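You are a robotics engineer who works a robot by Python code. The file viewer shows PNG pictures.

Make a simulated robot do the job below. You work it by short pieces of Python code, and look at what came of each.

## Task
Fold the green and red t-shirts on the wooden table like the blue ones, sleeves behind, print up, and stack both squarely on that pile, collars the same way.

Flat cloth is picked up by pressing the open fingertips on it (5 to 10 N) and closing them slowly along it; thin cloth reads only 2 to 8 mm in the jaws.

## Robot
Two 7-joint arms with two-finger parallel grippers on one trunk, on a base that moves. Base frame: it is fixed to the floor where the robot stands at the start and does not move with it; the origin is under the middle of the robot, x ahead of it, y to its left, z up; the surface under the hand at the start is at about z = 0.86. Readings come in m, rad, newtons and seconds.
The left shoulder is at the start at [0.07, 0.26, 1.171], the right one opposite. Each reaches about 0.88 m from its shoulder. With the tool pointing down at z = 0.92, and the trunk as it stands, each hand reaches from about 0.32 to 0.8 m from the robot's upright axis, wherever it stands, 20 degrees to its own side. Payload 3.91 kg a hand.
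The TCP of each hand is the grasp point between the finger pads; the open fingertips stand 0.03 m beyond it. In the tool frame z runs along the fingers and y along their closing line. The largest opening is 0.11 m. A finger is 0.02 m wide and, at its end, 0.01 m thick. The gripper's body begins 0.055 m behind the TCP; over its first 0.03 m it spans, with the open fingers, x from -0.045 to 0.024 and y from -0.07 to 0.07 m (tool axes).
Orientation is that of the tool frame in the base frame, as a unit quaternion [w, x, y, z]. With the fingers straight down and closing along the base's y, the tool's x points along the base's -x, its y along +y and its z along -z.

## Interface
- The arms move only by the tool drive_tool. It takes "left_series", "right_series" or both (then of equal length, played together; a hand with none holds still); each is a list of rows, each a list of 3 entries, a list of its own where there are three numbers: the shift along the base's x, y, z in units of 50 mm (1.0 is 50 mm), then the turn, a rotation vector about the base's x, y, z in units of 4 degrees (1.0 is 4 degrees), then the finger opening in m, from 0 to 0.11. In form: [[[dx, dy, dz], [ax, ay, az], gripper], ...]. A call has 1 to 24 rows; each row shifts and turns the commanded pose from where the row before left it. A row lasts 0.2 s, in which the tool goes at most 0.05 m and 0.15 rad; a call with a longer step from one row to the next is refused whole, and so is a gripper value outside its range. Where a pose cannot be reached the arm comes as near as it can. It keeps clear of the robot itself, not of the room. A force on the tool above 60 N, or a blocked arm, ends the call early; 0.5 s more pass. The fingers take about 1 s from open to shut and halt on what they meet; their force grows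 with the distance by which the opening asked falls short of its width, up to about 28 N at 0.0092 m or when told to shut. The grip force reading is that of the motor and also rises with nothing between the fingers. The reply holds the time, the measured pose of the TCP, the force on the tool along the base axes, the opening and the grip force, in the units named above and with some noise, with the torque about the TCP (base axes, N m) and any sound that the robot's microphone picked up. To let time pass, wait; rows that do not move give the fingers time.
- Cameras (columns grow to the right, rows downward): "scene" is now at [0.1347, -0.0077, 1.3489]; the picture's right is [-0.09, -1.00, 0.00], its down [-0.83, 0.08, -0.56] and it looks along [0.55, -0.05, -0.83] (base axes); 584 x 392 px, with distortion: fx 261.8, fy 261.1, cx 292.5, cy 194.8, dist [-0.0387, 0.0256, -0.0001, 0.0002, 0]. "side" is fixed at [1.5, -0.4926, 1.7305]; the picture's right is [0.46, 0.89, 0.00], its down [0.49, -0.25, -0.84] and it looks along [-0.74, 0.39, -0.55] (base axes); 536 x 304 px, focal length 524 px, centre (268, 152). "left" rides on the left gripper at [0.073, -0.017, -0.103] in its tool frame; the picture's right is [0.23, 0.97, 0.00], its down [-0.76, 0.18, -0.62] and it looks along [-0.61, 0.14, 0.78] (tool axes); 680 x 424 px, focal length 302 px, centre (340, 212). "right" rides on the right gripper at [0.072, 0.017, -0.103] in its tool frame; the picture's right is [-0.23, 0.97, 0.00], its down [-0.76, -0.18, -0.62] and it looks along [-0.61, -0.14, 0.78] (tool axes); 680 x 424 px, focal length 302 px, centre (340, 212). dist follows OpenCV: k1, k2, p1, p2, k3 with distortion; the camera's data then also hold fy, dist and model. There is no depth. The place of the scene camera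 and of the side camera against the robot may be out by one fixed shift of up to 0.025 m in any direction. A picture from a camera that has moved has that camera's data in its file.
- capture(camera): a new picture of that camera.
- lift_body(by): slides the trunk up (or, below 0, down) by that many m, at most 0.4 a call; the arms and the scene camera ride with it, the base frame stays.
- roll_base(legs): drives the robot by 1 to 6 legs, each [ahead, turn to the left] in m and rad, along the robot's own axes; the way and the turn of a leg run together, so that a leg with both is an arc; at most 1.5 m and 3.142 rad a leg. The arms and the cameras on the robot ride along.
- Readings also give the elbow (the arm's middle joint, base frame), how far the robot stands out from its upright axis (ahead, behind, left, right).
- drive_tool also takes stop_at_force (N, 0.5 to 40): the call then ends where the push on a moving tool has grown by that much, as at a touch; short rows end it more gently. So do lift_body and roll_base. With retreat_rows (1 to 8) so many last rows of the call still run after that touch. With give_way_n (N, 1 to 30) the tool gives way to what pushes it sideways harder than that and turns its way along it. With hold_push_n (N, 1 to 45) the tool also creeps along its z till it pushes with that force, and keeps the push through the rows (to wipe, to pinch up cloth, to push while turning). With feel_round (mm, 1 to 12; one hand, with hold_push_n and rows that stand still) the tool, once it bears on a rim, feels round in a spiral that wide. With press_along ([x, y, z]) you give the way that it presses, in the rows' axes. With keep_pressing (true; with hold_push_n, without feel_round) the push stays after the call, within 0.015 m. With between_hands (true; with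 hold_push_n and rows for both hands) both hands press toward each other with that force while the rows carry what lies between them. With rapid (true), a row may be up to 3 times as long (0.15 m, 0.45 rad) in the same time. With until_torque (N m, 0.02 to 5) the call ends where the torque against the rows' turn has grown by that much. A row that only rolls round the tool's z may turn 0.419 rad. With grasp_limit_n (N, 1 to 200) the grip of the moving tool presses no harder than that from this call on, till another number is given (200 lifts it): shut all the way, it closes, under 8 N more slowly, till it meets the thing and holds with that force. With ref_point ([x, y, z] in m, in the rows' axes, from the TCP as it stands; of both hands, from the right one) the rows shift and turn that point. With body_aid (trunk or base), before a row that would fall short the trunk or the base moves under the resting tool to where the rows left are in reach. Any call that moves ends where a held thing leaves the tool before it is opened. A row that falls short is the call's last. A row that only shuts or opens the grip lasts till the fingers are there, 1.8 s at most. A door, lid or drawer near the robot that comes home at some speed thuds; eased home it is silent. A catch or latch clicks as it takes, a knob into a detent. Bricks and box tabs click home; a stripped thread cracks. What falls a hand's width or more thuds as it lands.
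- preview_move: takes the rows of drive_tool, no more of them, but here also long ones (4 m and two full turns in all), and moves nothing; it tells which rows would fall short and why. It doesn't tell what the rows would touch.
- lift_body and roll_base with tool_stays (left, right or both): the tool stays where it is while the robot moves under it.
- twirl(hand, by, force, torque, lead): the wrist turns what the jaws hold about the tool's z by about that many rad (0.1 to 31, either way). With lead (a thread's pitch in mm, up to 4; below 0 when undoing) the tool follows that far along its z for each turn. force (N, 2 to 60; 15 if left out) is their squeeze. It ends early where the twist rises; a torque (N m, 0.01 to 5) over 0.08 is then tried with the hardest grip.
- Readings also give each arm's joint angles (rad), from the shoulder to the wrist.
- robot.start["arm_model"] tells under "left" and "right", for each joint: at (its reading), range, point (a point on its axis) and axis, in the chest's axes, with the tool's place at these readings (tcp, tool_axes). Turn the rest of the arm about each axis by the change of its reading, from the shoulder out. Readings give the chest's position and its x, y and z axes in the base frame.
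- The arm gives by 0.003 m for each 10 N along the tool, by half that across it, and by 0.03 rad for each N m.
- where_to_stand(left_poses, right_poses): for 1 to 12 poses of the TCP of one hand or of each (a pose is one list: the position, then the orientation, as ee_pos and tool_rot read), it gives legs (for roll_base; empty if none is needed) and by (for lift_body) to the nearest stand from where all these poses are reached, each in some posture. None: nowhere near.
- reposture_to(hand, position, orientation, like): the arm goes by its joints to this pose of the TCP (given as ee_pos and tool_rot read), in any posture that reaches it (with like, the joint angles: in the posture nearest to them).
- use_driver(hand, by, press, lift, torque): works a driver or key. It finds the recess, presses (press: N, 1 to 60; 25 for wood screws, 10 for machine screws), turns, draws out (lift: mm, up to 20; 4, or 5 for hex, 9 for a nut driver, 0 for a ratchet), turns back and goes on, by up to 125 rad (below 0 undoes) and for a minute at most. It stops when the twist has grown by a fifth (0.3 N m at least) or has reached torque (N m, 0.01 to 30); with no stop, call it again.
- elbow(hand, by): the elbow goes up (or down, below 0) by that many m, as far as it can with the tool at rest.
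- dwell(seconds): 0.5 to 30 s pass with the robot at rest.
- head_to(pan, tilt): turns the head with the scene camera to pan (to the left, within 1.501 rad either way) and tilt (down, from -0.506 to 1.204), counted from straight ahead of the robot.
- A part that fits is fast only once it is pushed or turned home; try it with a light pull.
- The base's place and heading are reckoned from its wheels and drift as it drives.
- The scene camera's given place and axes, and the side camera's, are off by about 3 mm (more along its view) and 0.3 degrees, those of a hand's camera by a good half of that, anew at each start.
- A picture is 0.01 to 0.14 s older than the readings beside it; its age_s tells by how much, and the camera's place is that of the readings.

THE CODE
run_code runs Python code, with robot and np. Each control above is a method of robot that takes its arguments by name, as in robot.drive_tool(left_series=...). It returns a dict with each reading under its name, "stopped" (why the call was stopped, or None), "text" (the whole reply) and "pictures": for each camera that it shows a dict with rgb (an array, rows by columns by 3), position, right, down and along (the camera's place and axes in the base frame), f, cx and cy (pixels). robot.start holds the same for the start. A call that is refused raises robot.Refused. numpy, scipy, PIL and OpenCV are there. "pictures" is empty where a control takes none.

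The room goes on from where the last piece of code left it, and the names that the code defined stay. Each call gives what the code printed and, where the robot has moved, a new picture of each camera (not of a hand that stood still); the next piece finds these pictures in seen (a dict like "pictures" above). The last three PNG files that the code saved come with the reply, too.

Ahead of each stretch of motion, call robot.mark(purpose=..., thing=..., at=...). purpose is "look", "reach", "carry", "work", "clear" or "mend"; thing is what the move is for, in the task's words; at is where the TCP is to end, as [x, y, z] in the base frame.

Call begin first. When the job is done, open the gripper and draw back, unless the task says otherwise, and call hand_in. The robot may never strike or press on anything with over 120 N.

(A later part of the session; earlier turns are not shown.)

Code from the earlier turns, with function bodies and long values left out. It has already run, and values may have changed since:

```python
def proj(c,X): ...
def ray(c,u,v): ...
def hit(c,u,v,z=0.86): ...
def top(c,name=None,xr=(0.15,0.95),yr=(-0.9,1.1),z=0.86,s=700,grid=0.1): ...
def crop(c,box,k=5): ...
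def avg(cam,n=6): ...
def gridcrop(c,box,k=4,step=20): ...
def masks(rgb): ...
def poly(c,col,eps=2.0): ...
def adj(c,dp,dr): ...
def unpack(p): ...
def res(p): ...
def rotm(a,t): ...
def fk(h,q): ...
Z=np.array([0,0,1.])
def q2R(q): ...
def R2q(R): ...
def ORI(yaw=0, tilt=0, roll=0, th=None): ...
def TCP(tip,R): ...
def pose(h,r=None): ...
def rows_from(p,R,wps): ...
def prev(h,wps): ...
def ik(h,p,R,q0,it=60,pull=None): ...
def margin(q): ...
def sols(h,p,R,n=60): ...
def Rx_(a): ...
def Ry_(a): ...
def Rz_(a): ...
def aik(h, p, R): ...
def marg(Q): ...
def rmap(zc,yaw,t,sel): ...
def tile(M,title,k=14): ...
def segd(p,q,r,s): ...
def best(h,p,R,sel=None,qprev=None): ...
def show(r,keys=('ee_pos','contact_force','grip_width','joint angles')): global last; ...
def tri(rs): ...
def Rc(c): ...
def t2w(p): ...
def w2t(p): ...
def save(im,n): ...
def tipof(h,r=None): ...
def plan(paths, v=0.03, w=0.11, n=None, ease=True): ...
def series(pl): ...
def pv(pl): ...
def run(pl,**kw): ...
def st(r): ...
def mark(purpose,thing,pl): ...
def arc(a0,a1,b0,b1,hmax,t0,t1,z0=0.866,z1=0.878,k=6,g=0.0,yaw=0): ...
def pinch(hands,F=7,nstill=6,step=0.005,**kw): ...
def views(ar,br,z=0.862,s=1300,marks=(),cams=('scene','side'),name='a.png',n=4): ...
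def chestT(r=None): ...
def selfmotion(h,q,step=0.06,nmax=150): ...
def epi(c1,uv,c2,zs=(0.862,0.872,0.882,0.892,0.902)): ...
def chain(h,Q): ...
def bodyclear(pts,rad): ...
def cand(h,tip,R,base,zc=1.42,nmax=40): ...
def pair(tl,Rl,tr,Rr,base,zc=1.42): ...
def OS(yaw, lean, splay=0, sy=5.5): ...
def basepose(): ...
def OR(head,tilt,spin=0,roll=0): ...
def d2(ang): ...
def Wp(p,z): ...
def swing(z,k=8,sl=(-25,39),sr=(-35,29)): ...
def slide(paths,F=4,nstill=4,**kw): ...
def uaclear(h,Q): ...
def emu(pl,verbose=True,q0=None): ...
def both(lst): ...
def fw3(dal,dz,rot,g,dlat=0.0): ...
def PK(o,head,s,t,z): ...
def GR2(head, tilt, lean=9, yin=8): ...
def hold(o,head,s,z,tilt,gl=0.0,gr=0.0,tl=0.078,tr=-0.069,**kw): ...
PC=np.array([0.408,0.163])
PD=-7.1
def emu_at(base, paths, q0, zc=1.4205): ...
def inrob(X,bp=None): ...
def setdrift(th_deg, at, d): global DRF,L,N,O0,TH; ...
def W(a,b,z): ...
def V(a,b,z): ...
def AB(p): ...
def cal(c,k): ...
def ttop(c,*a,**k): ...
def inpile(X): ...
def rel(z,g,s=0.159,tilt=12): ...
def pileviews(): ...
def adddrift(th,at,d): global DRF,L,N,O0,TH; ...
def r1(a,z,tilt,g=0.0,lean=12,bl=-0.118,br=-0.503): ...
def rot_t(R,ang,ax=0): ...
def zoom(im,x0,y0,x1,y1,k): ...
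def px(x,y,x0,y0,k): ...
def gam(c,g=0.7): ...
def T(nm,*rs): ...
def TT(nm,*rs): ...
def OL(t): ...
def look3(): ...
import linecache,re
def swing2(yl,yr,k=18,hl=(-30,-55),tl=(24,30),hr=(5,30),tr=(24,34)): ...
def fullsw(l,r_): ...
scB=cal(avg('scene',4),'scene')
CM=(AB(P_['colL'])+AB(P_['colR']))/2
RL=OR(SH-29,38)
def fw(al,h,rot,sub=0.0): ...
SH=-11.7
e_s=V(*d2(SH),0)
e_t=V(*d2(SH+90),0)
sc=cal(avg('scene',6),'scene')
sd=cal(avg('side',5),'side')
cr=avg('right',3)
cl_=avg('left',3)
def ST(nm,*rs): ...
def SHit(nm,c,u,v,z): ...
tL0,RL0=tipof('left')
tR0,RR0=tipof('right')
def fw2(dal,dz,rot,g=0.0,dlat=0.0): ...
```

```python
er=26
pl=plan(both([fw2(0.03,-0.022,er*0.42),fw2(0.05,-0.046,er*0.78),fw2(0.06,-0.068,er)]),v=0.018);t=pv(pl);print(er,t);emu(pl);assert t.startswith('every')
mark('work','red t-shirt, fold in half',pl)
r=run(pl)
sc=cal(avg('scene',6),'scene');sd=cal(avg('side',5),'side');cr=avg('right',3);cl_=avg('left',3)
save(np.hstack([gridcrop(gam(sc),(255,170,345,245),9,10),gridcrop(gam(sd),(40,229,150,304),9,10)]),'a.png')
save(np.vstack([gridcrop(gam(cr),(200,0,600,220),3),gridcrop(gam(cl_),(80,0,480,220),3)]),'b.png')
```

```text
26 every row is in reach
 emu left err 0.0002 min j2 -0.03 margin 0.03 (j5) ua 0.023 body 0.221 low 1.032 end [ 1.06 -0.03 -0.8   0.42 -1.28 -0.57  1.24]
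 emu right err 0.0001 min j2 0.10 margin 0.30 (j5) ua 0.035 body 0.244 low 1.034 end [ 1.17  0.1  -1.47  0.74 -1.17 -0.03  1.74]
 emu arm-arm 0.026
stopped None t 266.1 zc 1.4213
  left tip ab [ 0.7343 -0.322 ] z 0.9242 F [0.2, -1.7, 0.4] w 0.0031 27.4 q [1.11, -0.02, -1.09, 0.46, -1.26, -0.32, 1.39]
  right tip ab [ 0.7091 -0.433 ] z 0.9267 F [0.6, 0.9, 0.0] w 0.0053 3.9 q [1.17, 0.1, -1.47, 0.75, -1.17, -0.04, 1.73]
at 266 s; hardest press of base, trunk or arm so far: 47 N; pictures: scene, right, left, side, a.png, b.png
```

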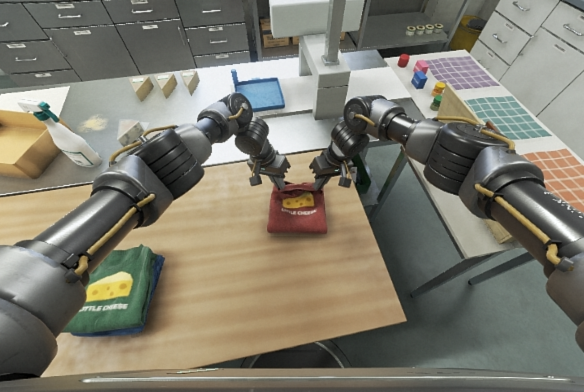

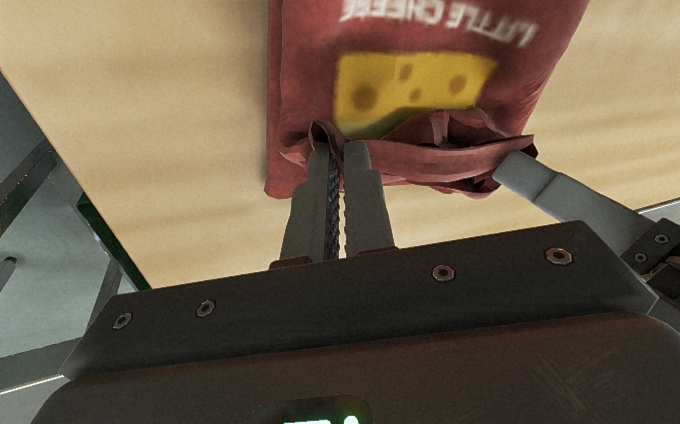

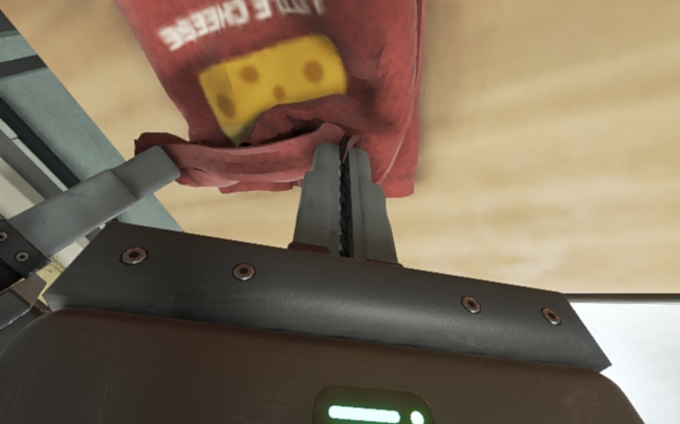

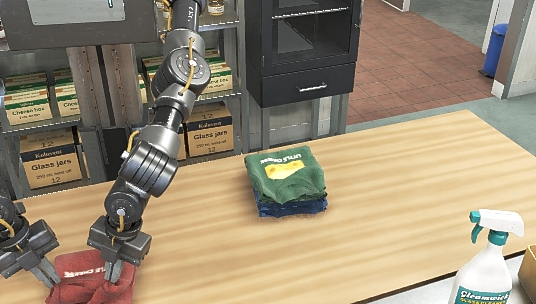

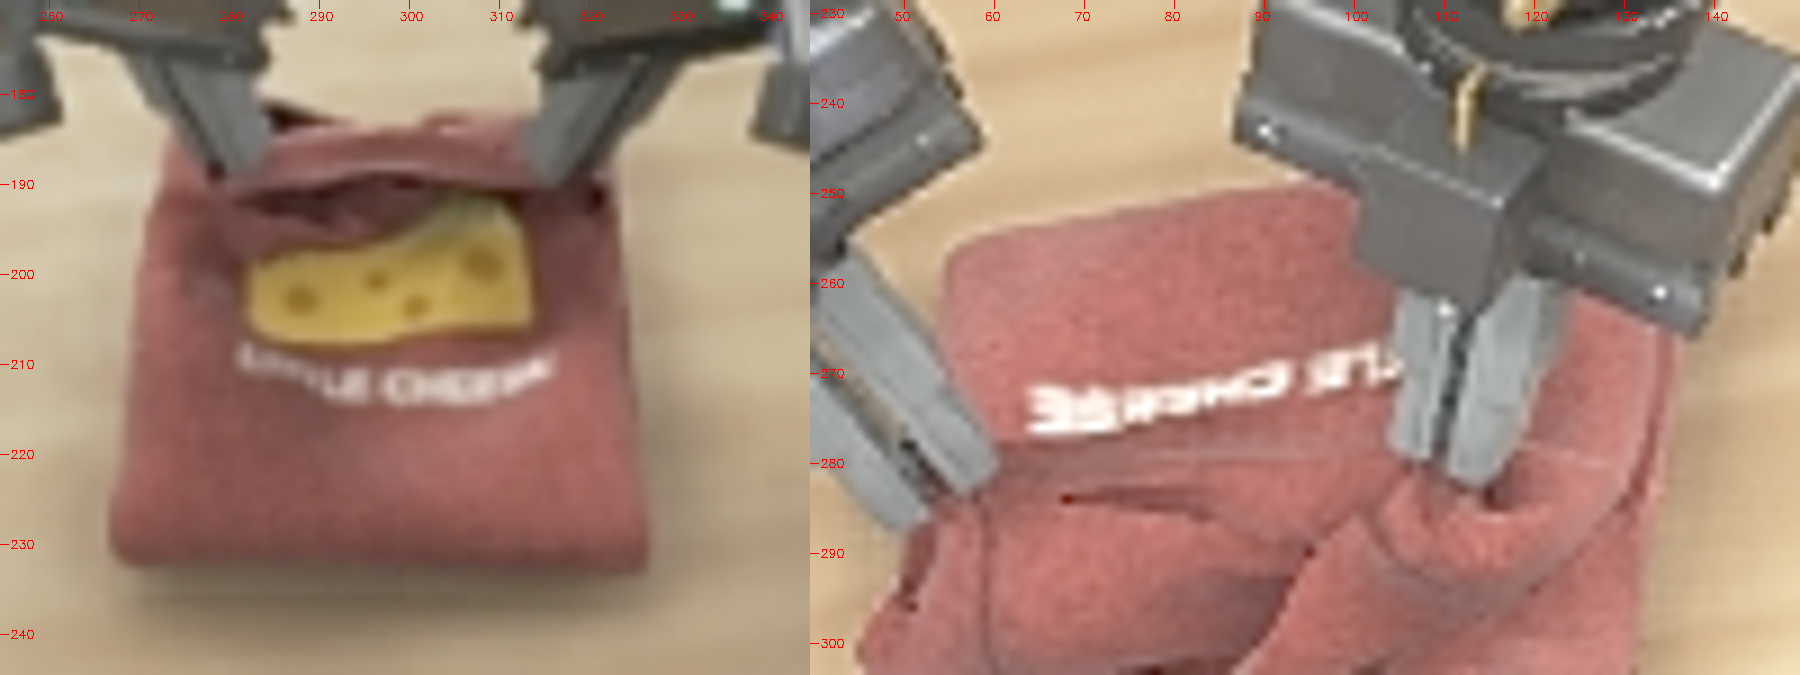

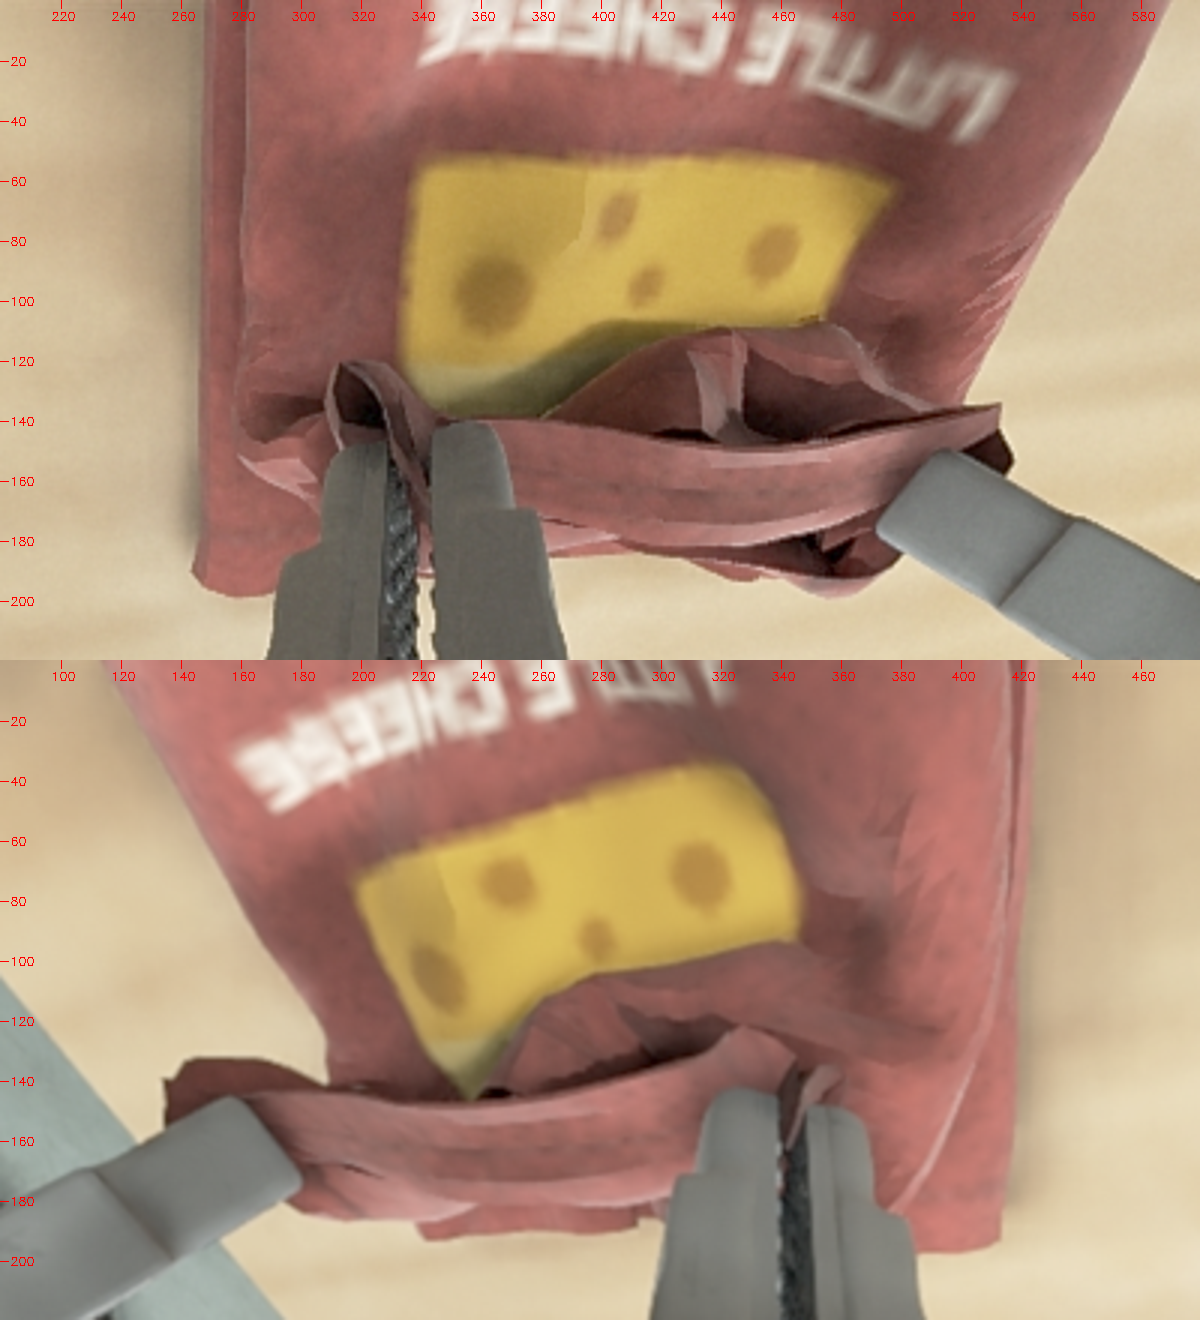

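```python
tL0,RL0=tipof('left');tR0,RR0=tipof('right')
pl=plan(both([fw2(0.009,0.0,0,0.0),fw2(0.014,0.002,-1,0.022,0.002),fw2(0.006,0.02,-9,0.026,0.004),fw2(-0.03,0.026,-24,0.028,0.004)]),v=0.02);t=pv(pl);print(len(pl['left']),t);emu(pl);assert t.startswith('every')
mark('clear','red t-shirt, collar',pl)
r=run(pl)
sc=cal(avg('scene',6),'scene');sd=cal(avg('side',5),'side');cr=avg('right',3);cl_=avg('left',3)
save(np.hstack([gridcrop(gam(sc),(255,170,345,245),9,10),gridcrop(gam(sd),(40,229,150,304),9,10)]),'a.png')
save(np.vstack([gridcrop(gam(cr),(200,0,600,220),3),gridcrop(gam(cl_),(80,0,480,220),3)]),'b.png')
```

```text
6 every row is in reach
 emu left err 0.0003 min j2 -0.13 margin 0.10 (j4) ua 0.014 body 0.217 low 1.032 end [ 0.84  0.32 -1.07  1.47 -1.06 -0.75  1.66]
 emu right err 0.0001 min j2 0.06 margin 0.31 (j5) ua 0.031 body 0.240 low 1.034 end [ 1.04  0.4  -1.44  1.55 -0.92 -0.62  1.91]
 emu arm-arm 0.027
stopped None t 268.3 zc 1.4213
  left tip ab [ 0.705  -0.3102] z 0.9504 F [1.5, -1.0, -1.1] w 0.0286 0.1 q [0.84, 0.32, -1.06, 1.47, -1.08, -0.75, 1.66]
  right tip ab [ 0.6788 -0.4311] z 0.9531 F [0.2, 0.0, -0.4] w 0.0282 0.1 q [1.04, 0.4, -1.43, 1.55, -0.92, -0.62, 1.91]
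at 268 s; hardest press of base, trunk or arm so far: 47 N; pictures: scene, right, left, side, a.png, b.png
```

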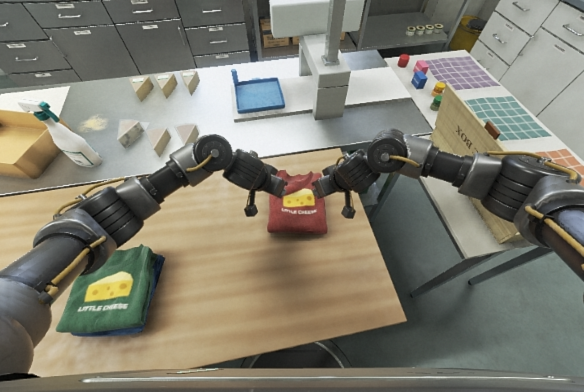

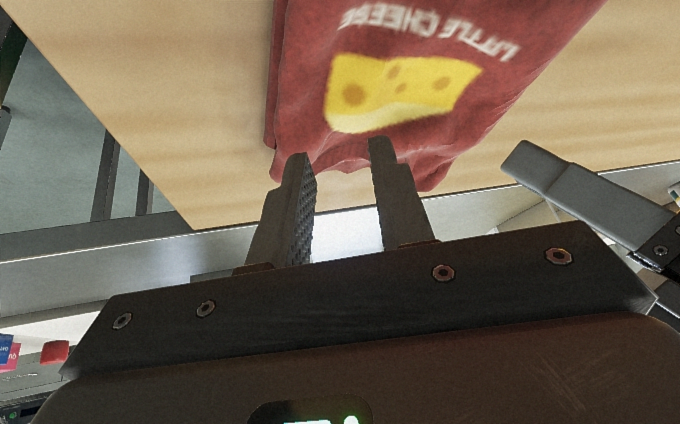

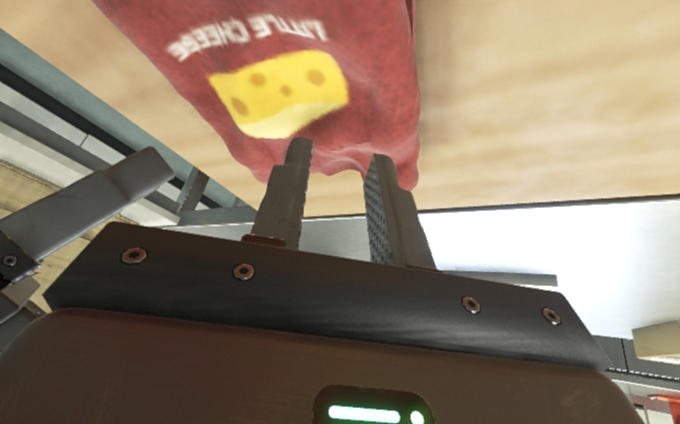

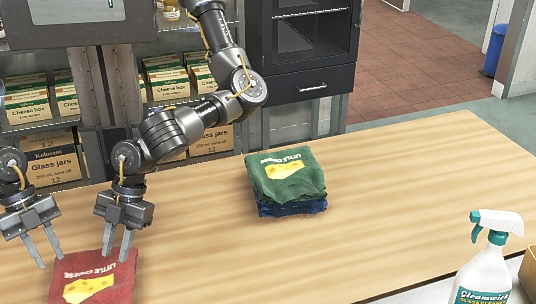

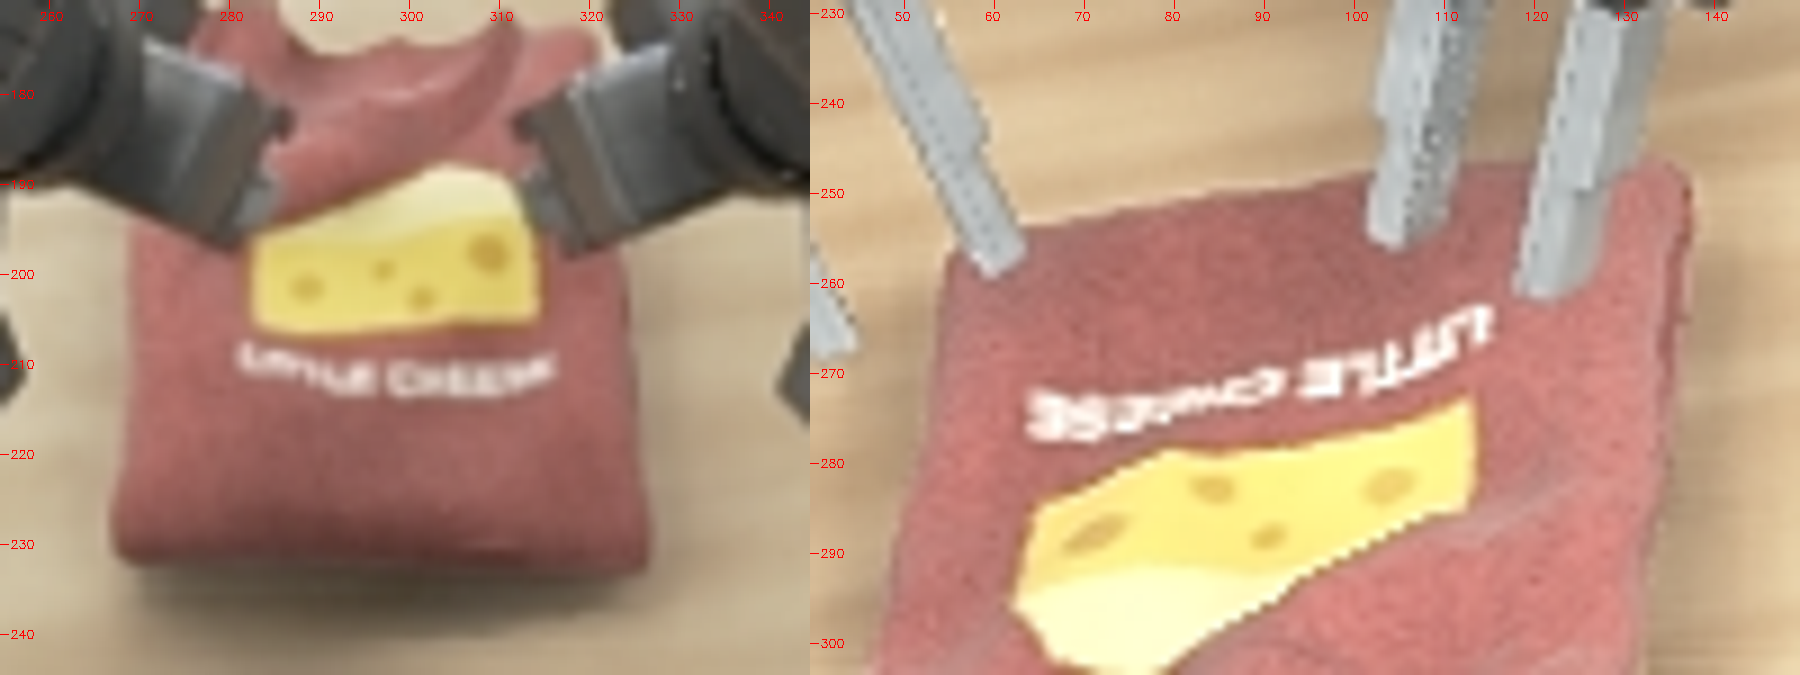

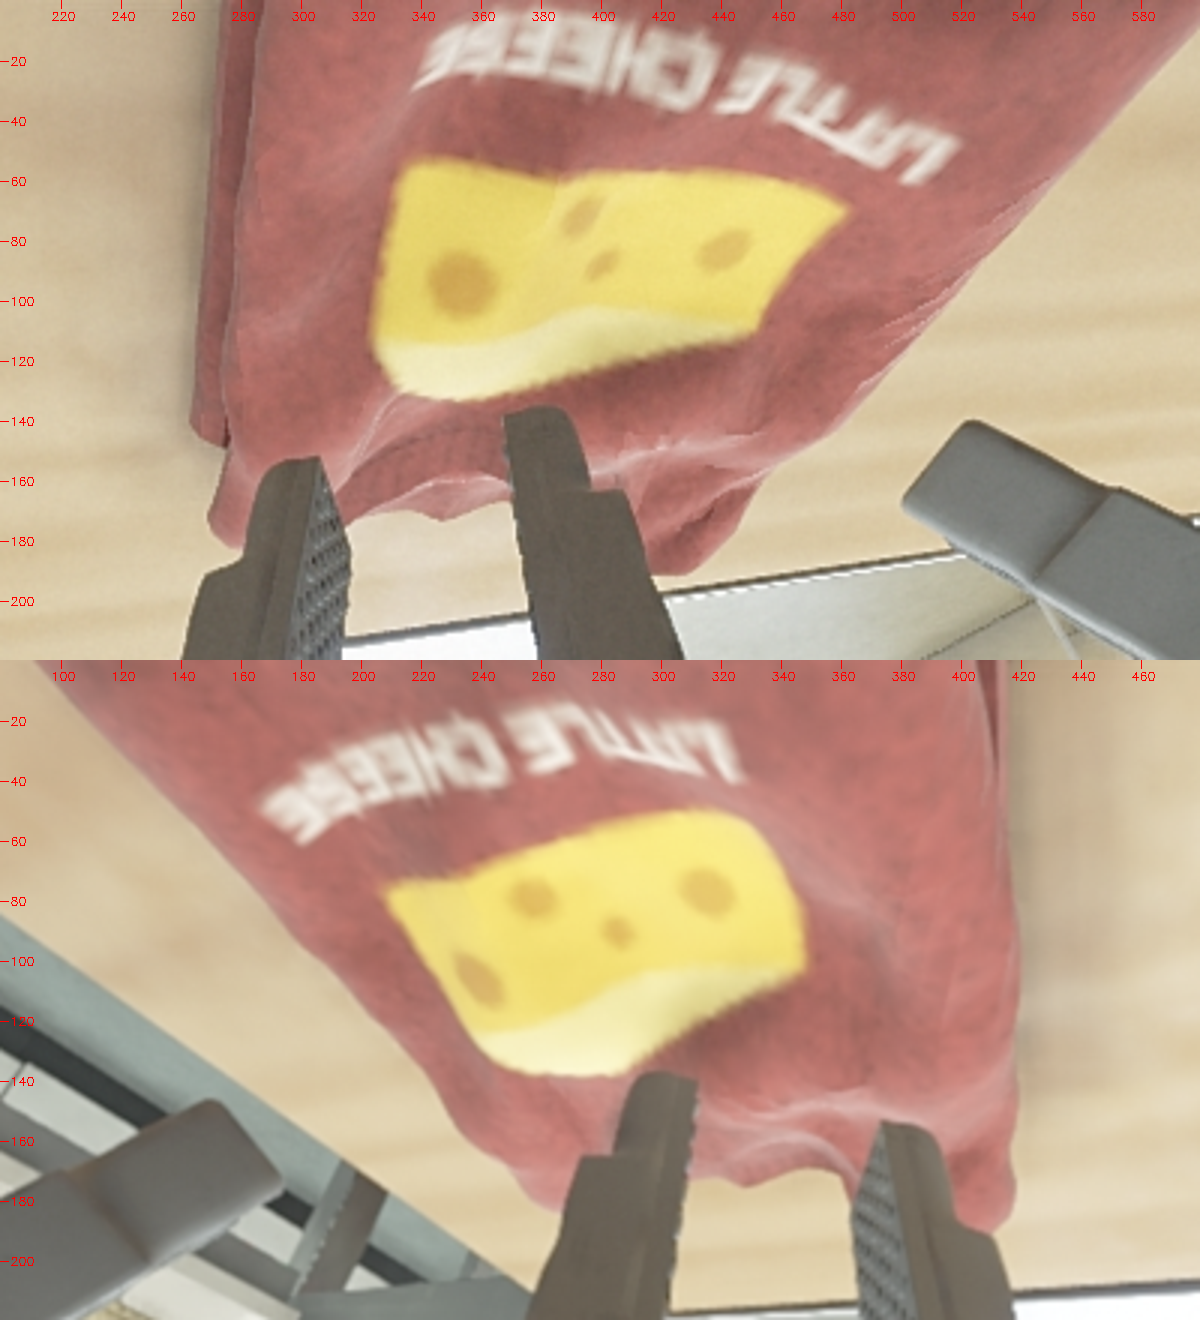

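```python
save(np.hstack([ttop(gam(sc),(0.54,0.86),(-0.52,-0.23),z=0.88,s=2400,grid=0.02),ttop(gam(cr),(0.54,0.86),(-0.52,-0.23),z=0.87,s=2400,grid=0.02),ttop(gam(cl_),(0.54,0.86),(-0.52,-0.23),z=0.87,s=2400,grid=0.02)]),'a.png')
save(gridcrop(gam(sc),(255,160,345,245),9,10),'b.png')
ST('C letter',(cr,424,24),(cl_,236,32));ST('hole',(cr,393,72),(cl_,257,79));ST('big hole',(cr,353,95),(cl_,239,107));ST('l hole',(cr,441,83),(cl_,315,77));ST('neck mid',(cr,346,173),(cl_,328,175))
ST('fold L',(sc,267,229),(sd,137,248));ST('fold R',(sc,326.5,230),(sd,55,257))
for z in (0.866,0.872):
    SHit('hem R',cr,264,142,z);SHit('side R',cr,271,20,z);SHit('side L',cl_,414,40,z)
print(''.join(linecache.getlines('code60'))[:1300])
```

```text
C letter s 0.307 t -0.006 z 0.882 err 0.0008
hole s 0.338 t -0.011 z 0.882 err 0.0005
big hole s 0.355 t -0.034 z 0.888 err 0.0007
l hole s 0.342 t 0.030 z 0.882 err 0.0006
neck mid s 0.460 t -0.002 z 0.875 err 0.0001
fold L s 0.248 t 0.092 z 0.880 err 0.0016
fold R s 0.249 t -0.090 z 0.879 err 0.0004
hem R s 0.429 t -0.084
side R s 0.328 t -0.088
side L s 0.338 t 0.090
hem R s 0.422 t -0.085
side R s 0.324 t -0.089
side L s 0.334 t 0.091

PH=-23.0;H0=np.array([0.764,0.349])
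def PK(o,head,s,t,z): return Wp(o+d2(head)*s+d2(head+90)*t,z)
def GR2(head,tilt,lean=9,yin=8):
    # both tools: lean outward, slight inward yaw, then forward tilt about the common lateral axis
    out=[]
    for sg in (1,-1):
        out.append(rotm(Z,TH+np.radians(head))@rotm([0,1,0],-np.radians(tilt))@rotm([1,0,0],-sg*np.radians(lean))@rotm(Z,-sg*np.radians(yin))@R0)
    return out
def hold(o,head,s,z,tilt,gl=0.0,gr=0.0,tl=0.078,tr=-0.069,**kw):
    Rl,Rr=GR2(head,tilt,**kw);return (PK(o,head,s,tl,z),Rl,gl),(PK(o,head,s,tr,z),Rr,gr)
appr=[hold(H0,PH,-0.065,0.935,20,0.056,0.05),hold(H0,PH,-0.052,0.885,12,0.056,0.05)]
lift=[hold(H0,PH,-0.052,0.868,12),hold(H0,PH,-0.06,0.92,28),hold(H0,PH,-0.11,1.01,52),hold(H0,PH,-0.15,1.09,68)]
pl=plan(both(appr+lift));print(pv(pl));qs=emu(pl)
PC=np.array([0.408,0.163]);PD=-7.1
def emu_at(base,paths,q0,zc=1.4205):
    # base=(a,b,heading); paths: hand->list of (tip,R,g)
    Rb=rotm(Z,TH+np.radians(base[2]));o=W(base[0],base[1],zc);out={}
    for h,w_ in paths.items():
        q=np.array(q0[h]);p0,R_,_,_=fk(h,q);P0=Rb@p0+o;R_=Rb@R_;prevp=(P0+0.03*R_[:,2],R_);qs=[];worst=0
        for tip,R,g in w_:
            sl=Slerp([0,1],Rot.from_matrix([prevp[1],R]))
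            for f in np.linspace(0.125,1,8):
at 268 s; hardest press of base, trunk or arm so far: 47 N; pictures: b.png
```

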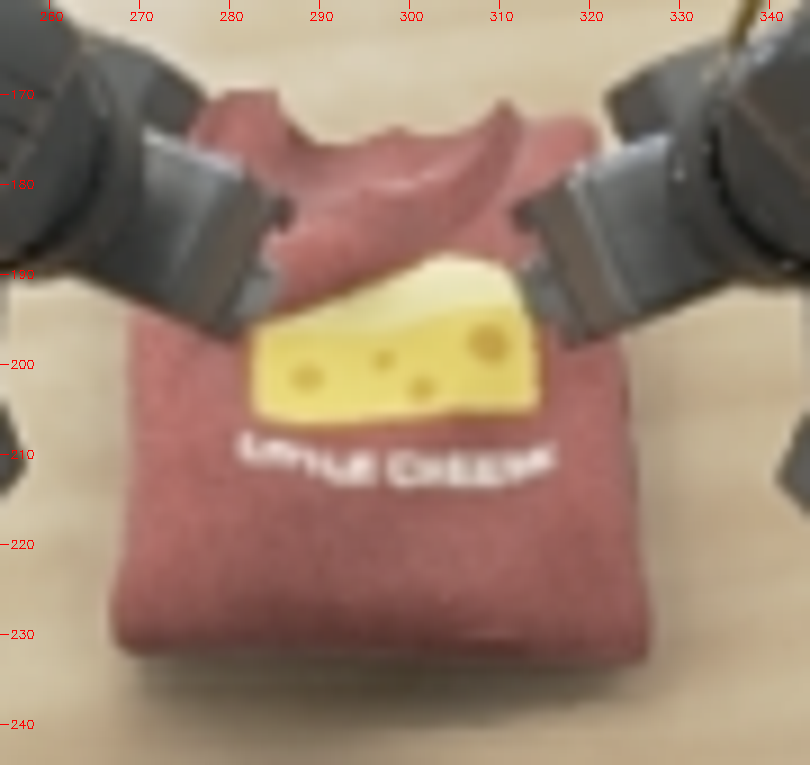

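```python
def rect(s0,s1,t0,t1): return [tuple(CM+d2(SH)*s_+d2(SH+90)*t_) for s_,t_ in [(s0,t0),(s1,t0),(s1,t1),(s0,t1)]]
mk=[rect(0.24,0.455,-0.0875,0.0875)]
save(np.hstack([ttop(gam(sc),(0.54,0.86),(-0.52,-0.23),z=0.878,s=2000,grid=0.02,marks=mk),ttop(gam(cr),(0.54,0.86),(-0.52,-0.23),z=0.876,s=2000,grid=0.02,marks=mk),ttop(gam(cl_),(0.54,0.86),(-0.52,-0.23),z=0.876,s=2000,grid=0.02,marks=mk)]),'a.png')
for z in (0.87,0.88,0.89):
    print(z);SHit(' colR',sc,311,171,z);SHit(' colL',sc,284,170,z);SHit(' shR',sc,320,173,z);SHit(' neck',sc,299,174,z);SHit(' letter',sc,299,211.5,z);SHit(' fold',sc,297,232,z)
ST('neck',(sc,299,174),(cr,346,173),(cl_,328,175))
ST('shL',(sc,279,170),(cr,428,191),(cl_,410,190))
ST('shR',(sc,319,173),(cr,277,181),(cl_,262,182))
```

```text
0.87
 colR s 0.482 t -0.048
 colL s 0.484 t 0.047
 shR s 0.474 t -0.080
 neck s 0.468 t -0.006
 letter s 0.317 t -0.007
 fold s 0.245 t -0.001
0.88
 colR s 0.474 t -0.048
 colL s 0.476 t 0.047
 shR s 0.466 t -0.079
 neck s 0.460 t -0.006
 letter s 0.311 t -0.007
 fold s 0.240 t -0.001
0.89
 colR s 0.466 t -0.047
 colL s 0.469 t 0.046
 shR s 0.458 t -0.078
 neck s 0.452 t -0.006
 letter s 0.306 t -0.006
 fold s 0.236 t -0.001
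neck s 0.462 t -0.004 z 0.875 err 0.0028
shL s 0.452 t 0.074 z 0.902 err 0.0130
shR s 0.458 t -0.074 z 0.887 err 0.0019
at 268 s; hardest press of base, trunk or arm so far: 47 N; pictures: a.png
```

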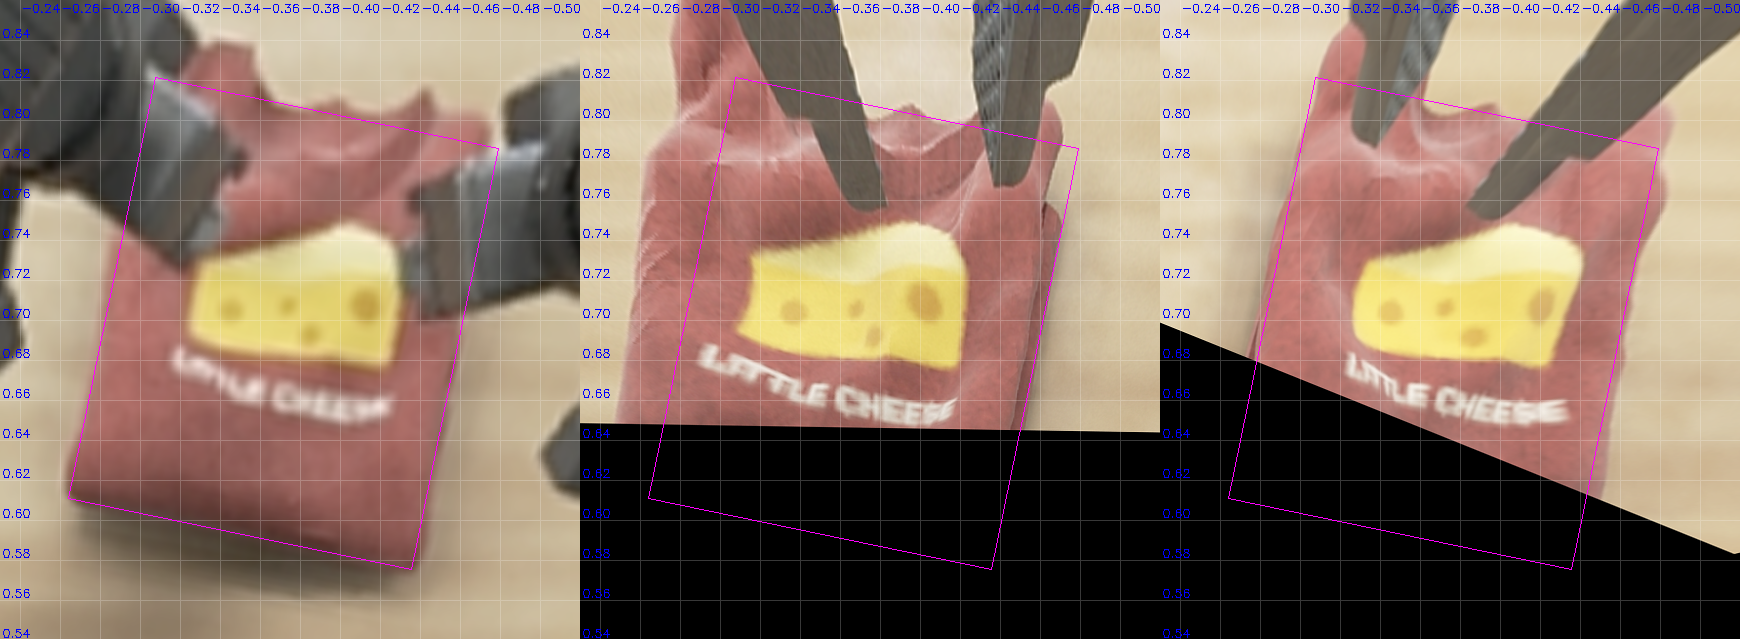

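```python
PH=SH;H0=CM+d2(SH)*0.428+d2(SH+90)*0.0
KW=dict(lean=10,yin=10);T2=dict(tl=0.071,tr=-0.071)
appr=[hold(H0,PH,-0.05,0.94,18,0.052,0.052,**T2,**KW),hold(H0,PH,-0.032,0.915,13,0.053,0.053,**T2,**KW),hold(H0,PH,-0.031,0.876,12,0.053,0.053,**T2,lean=7,yin=10)]
pl=plan(both(appr),v=0.02);t=pv(pl);print(t);emu(pl)
TLR=dict(tl=0.0645,tr=-0.0645)
for zt,sb,tl_ in [(1.125,-0.08,50),(1.125,-0.08,55),(1.115,-0.07,50)]:
    lift=[hold(H0,PH,-0.031,0.868,12,lean=7,yin=10,**TLR),hold(H0,PH,-0.033,0.885,15,lean=9,yin=10,**TLR),hold(H0,PH,-0.044,0.935,28,lean=12,yin=10,**TLR),hold(H0,PH,-0.068,1.01,tl_-9,lean=15,yin=12,**TLR),hold(H0,PH,sb,zt,tl_,lean=17,yin=14,**TLR)]
    pl2=plan(both(appr+lift),v=0.025);print(zt,sb,tl_,pv(pl2));qs=emu(pl2);print(inrob(lift[-1][0][0]))
    lay=both([hold(PC,PD,0.085,1.10,40,lean=16,yin=13,**TLR),hold(PC,PD,0.07,1.075,37,lean=16,yin=13,**TLR),hold(PC,PD,0.10,1.05,31,lean=15,yin=12,**TLR),hold(PC,PD,0.128,1.015,24,lean=13,yin=11,**TLR),hold(PC,PD,0.146,0.975,17,lean=11,yin=10,**TLR),hold(PC,PD,0.152,0.94,12,lean=10,yin=10,**TLR)])
    emu_at((-0.045,0.219,-7),lay,{h:qs[h][-1] for h in qs})
```

```text
every row is in reach
 emu left err 0.0001 min j2 0.04 margin 0.31 (j5) ua 0.028 body 0.216 low 0.986 end [ 0.96  0.04 -1.1   0.69 -0.99 -0.63  1.57]
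 emu right err 0.0000 min j2 0.09 margin 0.41 (j5) ua 0.033 body 0.230 low 0.986 end [ 1.06  0.09 -1.45  0.78 -0.98 -0.41  1.9 ]
 emu arm-arm 0.012
1.125 -0.08 50 every row is in reach
 emu left err 0.0002 min j2 0.01 margin 0.31 (j5) ua 0.026 body 0.212 low 0.979 end [ 0.94  0.43 -1.04  2.01 -1.13 -1.12  2.01]
 emu right err 0.0002 min j2 0.06 margin 0.39 (j5) ua 0.031 body 0.221 low 0.979 end [ 1.18  0.48 -1.38  2.05 -1.08 -1.1   2.31]
 emu arm-arm 0.001
[0.58270749 0.05901988 1.125     ]
   left err 0.0002 margin 0.00 (j5) ua 0.042 body 0.203 low 1.049 end [ 1.06  0.19 -1.28  1.11 -1.18 -0.54  2.04]
   right err 0.0002 margin 0.10 (j5) ua 0.043 body 0.203 low 1.049 end [ 1.12  0.2  -1.41  1.14 -1.13 -0.45  2.12]
   arm-arm 0.011
1.125 -0.08 55 every row is in reach
 emu left err 0.0002 min j2 0.01 margin 0.31 (j5) ua 0.026 body 0.212 low 0.979 end [ 0.91  0.5  -1.16  2.05 -0.7  -1.18  1.68]
 emu right err 0.0002 min j2 0.06 margin 0.40 (j5) ua 0.031 body 0.212 low 0.979 end [ 1.13  0.52 -1.45  2.08 -0.75 -1.2   2.01]
 emu arm-arm 0.001
[0.58270749 0.05901988 1.125     ]
   left err 0.0002 margin 0.00 (j5) ua 0.042 body 0.203 low 1.049 end [ 1.06  0.19 -1.28  1.11 -1.18 -0.54  2.04]
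   right err 0.0001 margin 0.05 (j5) ua 0.043 body 0.203 low 1.049 end [ 1.1   0.2  -1.35  1.13 -1.16 -0.49  2.09]
   arm-arm 0.011
1.115 -0.07 50 every row is in reach
 emu left err 0.0002 min j2 0.01 margin 0.31 (j5) ua 0.026 body 0.212 low 0.978 end [ 0.92  0.45 -1.08  1.97 -0.97 -1.1   1.87]
 emu right err 0.0001 min j2 0.06 margin 0.41 (j5) ua 0.030 body 0.225 low 0.978 end [ 1.16  0.49 -1.41  2.   -0.93 -1.08  2.17]
 emu arm-arm -0.001
[0.5927036  0.05874087 1.115     ]
   left err 0.0002 margin 0.00 (j5) ua 0.042 body 0.203 low 1.049 end [ 1.06  0.19 -1.28  1.11 -1.18 -0.54  2.04]
   right err 0.0001 margin 0.10 (j5) ua 0.043 body 0.203 low 1.049 end [ 1.13  0.2  -1.42  1.14 -1.13 -0.45  2.13]
   arm-arm 0.011
at 268 s; hardest press of base, trunk or arm so far: 47 N; pictures: scene, side
```

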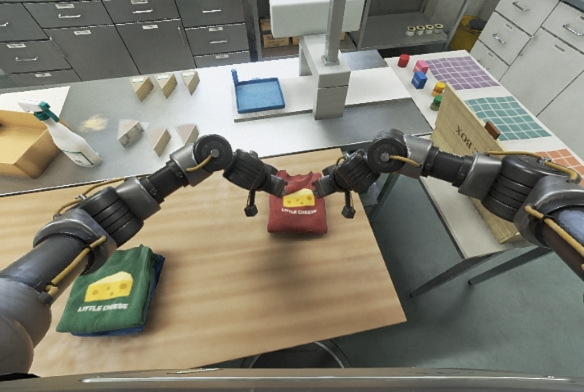

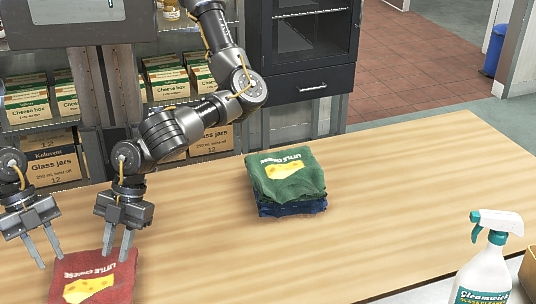

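```python
appr=[hold(H0,PH,-0.05,0.94,18,0.052,0.052,**T2,**KW),hold(H0,PH,-0.033,0.912,13,0.053,0.053,**T2,**KW),hold(H0,PH,-0.032,0.89,12,0.053,0.053,**T2,lean=8,yin=10)]
pl=plan(both(appr),v=0.02);t=pv(pl);print(t);emu(pl);assert t.startswith('every')
mark('reach','folded red t-shirt, both sides',pl)
r=run(pl)
sc=cal(avg('scene',4),'scene');cr=avg('right',3);cl_=avg('left',3)
save(gridcrop(gam(sc),(255,160,345,245),9,10),'a.png')
save(np.vstack([gridcrop(gam(cr),(200,0,600,220),3),gridcrop(gam(cl_),(80,0,480,220),3)]),'b.png')
```

```text
every row is in reach
 emu left err 0.0000 min j2 0.06 margin 0.31 (j5) ua 0.031 body 0.221 low 1.000 end [ 0.97  0.06 -1.08  0.76 -1.04 -0.64  1.61]
 emu right err 0.0000 min j2 0.12 margin 0.41 (j5) ua 0.036 body 0.237 low 1.000 end [ 1.07  0.12 -1.43  0.85 -1.01 -0.42  1.93]
 emu arm-arm 0.016
stopped None t 270.9 zc 1.4213
  left tip ab [ 0.7604 -0.3124] z 0.8898 F [0.8, -0.7, -0.5] w 0.0528 0.0 q [0.96, 0.06, -1.06, 0.76, -1.04, -0.66, 1.61]
  right tip ab [ 0.7319 -0.4496] z 0.8893 F [0.1, 0.0, -0.3] w 0.0521 0.1 q [1.06, 0.12, -1.4, 0.85, -1.01, -0.44, 1.92]
at 271 s; hardest press of base, trunk or arm so far: 47 N; pictures: scene, right, left, side, a.png, b.png
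```

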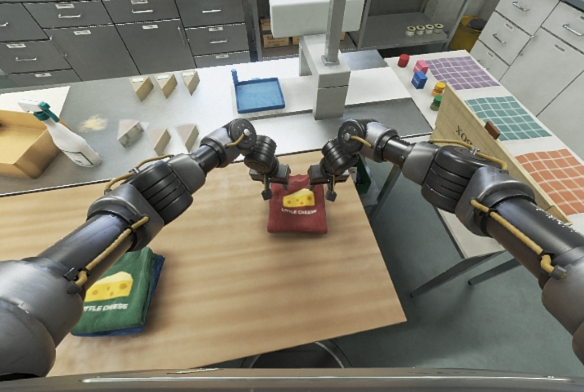

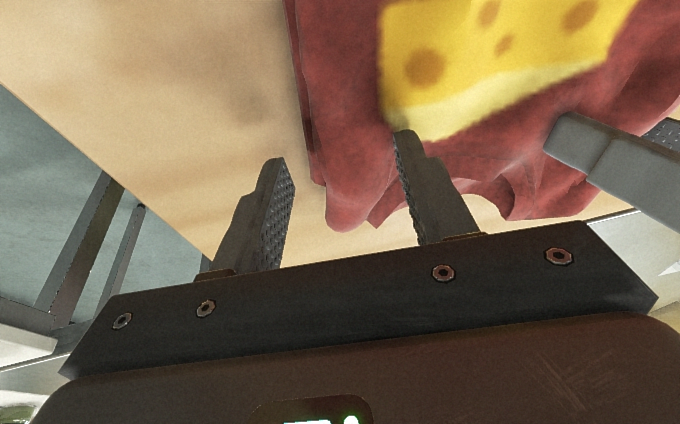

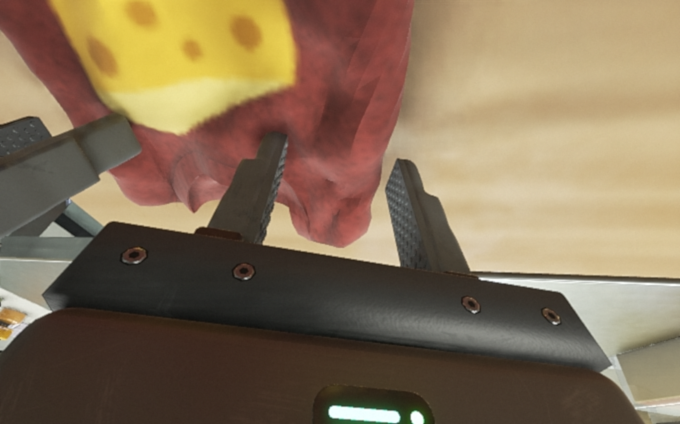

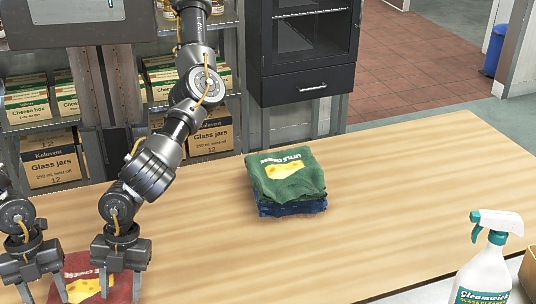

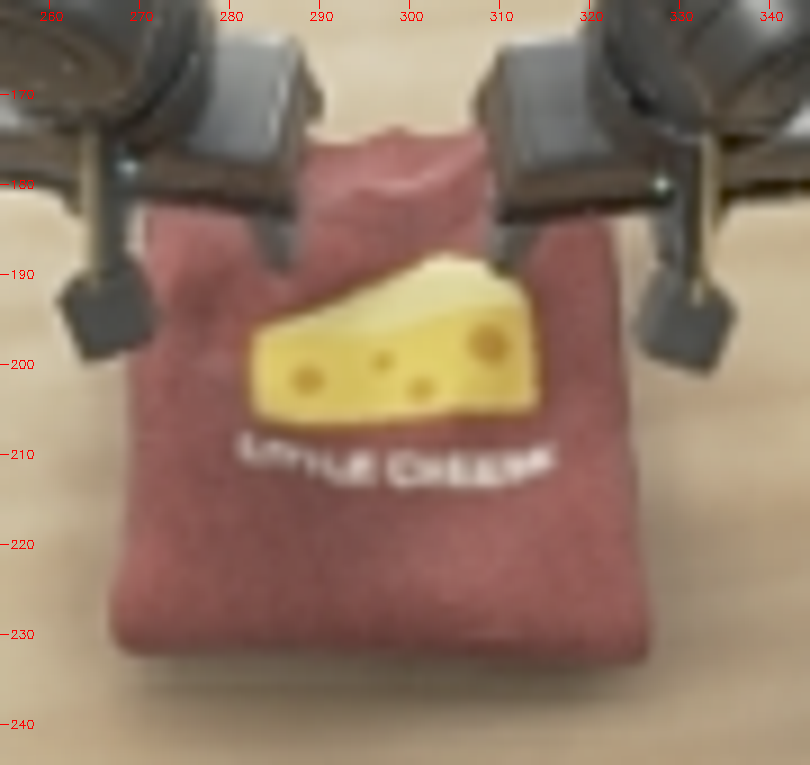

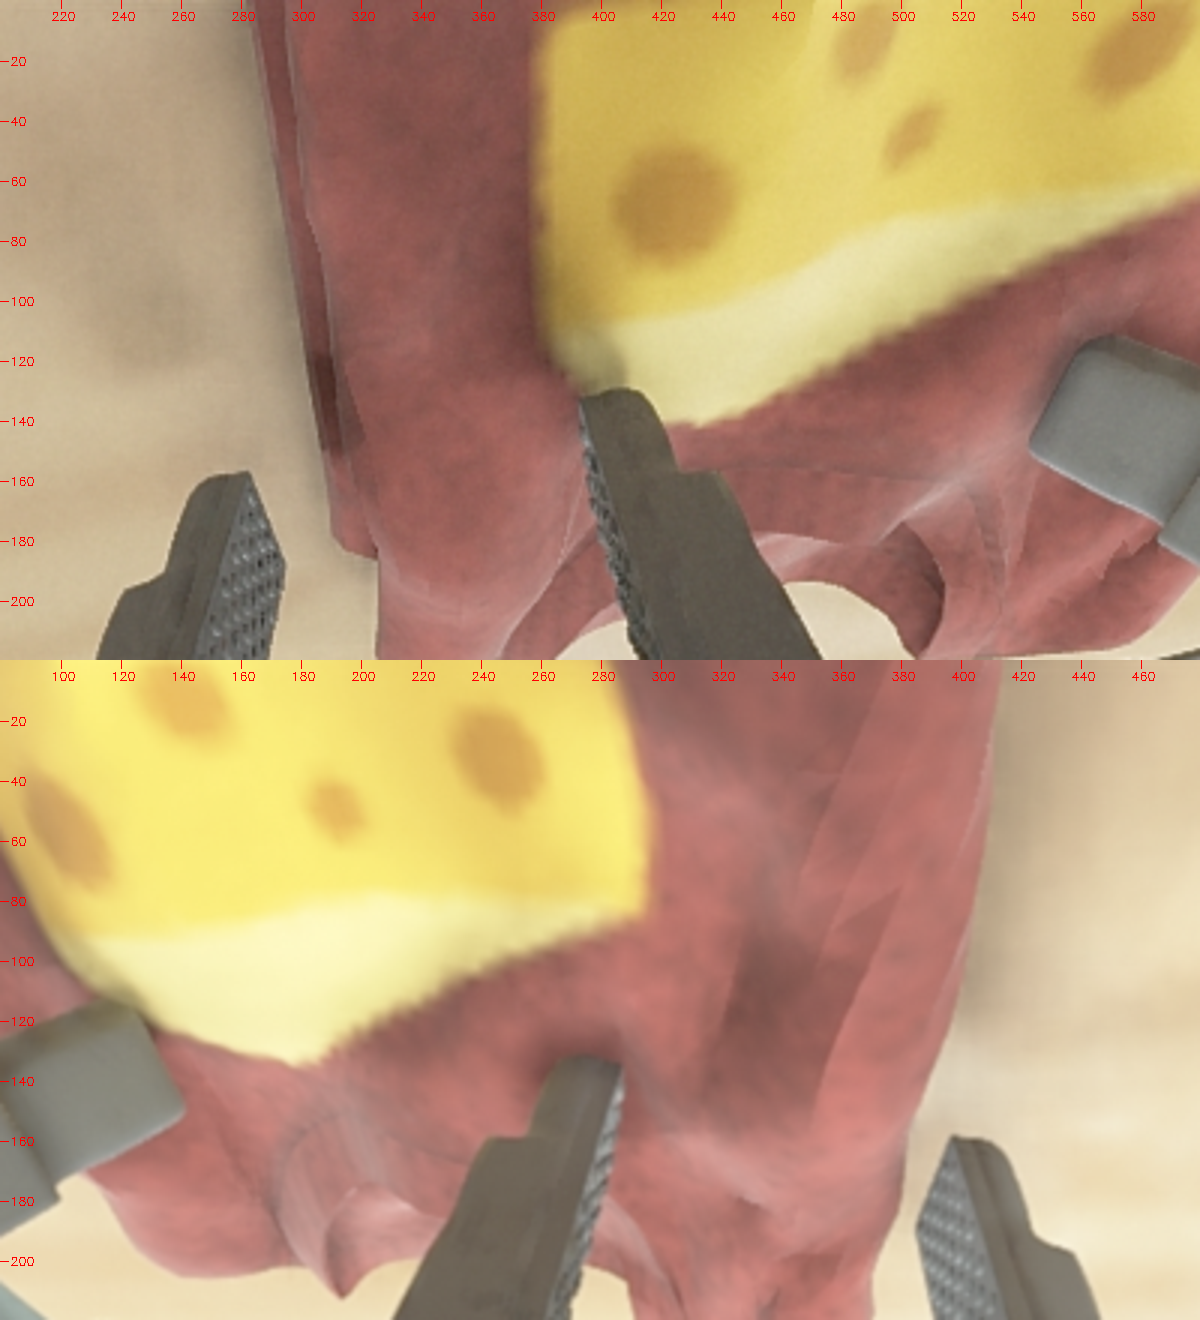

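```python
pl=plan(both([hold(H0,PH,-0.032,0.874,12,0.052,0.052,tl=0.071,tr=-0.0705,lean=7,yin=10)]),v=0.01);t=pv(pl);print(t);emu(pl);assert t.startswith('every')
mark('reach','folded red t-shirt, both sides',pl)
r=run(pl)
r=pinch(['left','right'],F=8,nstill=4,step=0.011)
sc=cal(avg('scene',4),'scene');cr=avg('right',3);cl_=avg('left',3)
save(gridcrop(gam(sc),(255,160,345,245),9,10),'a.png')
save(np.vstack([gridcrop(gam(cr),(200,0,600,220),3),gridcrop(gam(cl_),(80,0,480,220),3)]),'b.png')
```

```text
every row is in reach
 emu left err 0.0000 min j2 0.04 margin 0.44 (j2) ua 0.028 body 0.216 low 0.984 end [ 0.95  0.04 -1.09  0.69 -0.99 -0.64  1.56]
 emu right err 0.0002 min j2 0.09 margin 0.47 (j5) ua 0.033 body 0.229 low 0.984 end [ 1.05  0.09 -1.43  0.78 -0.98 -0.42  1.88]
 emu arm-arm 0.011
stopped None t 271.7 zc 1.4213
  left tip ab [ 0.7608 -0.3118] z 0.8744 F [0.7, -0.7, 0.2] w 0.0528 0.2 q [0.95, 0.04, -1.08, 0.69, -0.98, -0.64, 1.56]
  right tip ab [ 0.7313 -0.451 ] z 0.8751 F [0.3, 0.1, 0.1] w 0.0521 0.1 q [1.05, 0.09, -1.42, 0.78, -0.98, -0.43, 1.88]
stopped None t 279.8 zc 1.4213
  left tip ab [ 0.7589 -0.3164] z 0.8706 F [-1.8, -7.0, 8.1] w 0.0084 14.2 q [0.95, 0.03, -1.08, 0.67, -0.96, -0.62, 1.54]
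  right tip ab [ 0.7315 -0.4465] z 0.8690 F [0.9, 5.7, 8.0] w 0.007 10.6 q [1.04, 0.08, -1.42, 0.75, -0.95, -0.41, 1.85]
at 280 s; hardest press of base, trunk or arm so far: 47 N; pictures: scene, right, left, side, a.png, b.png
```

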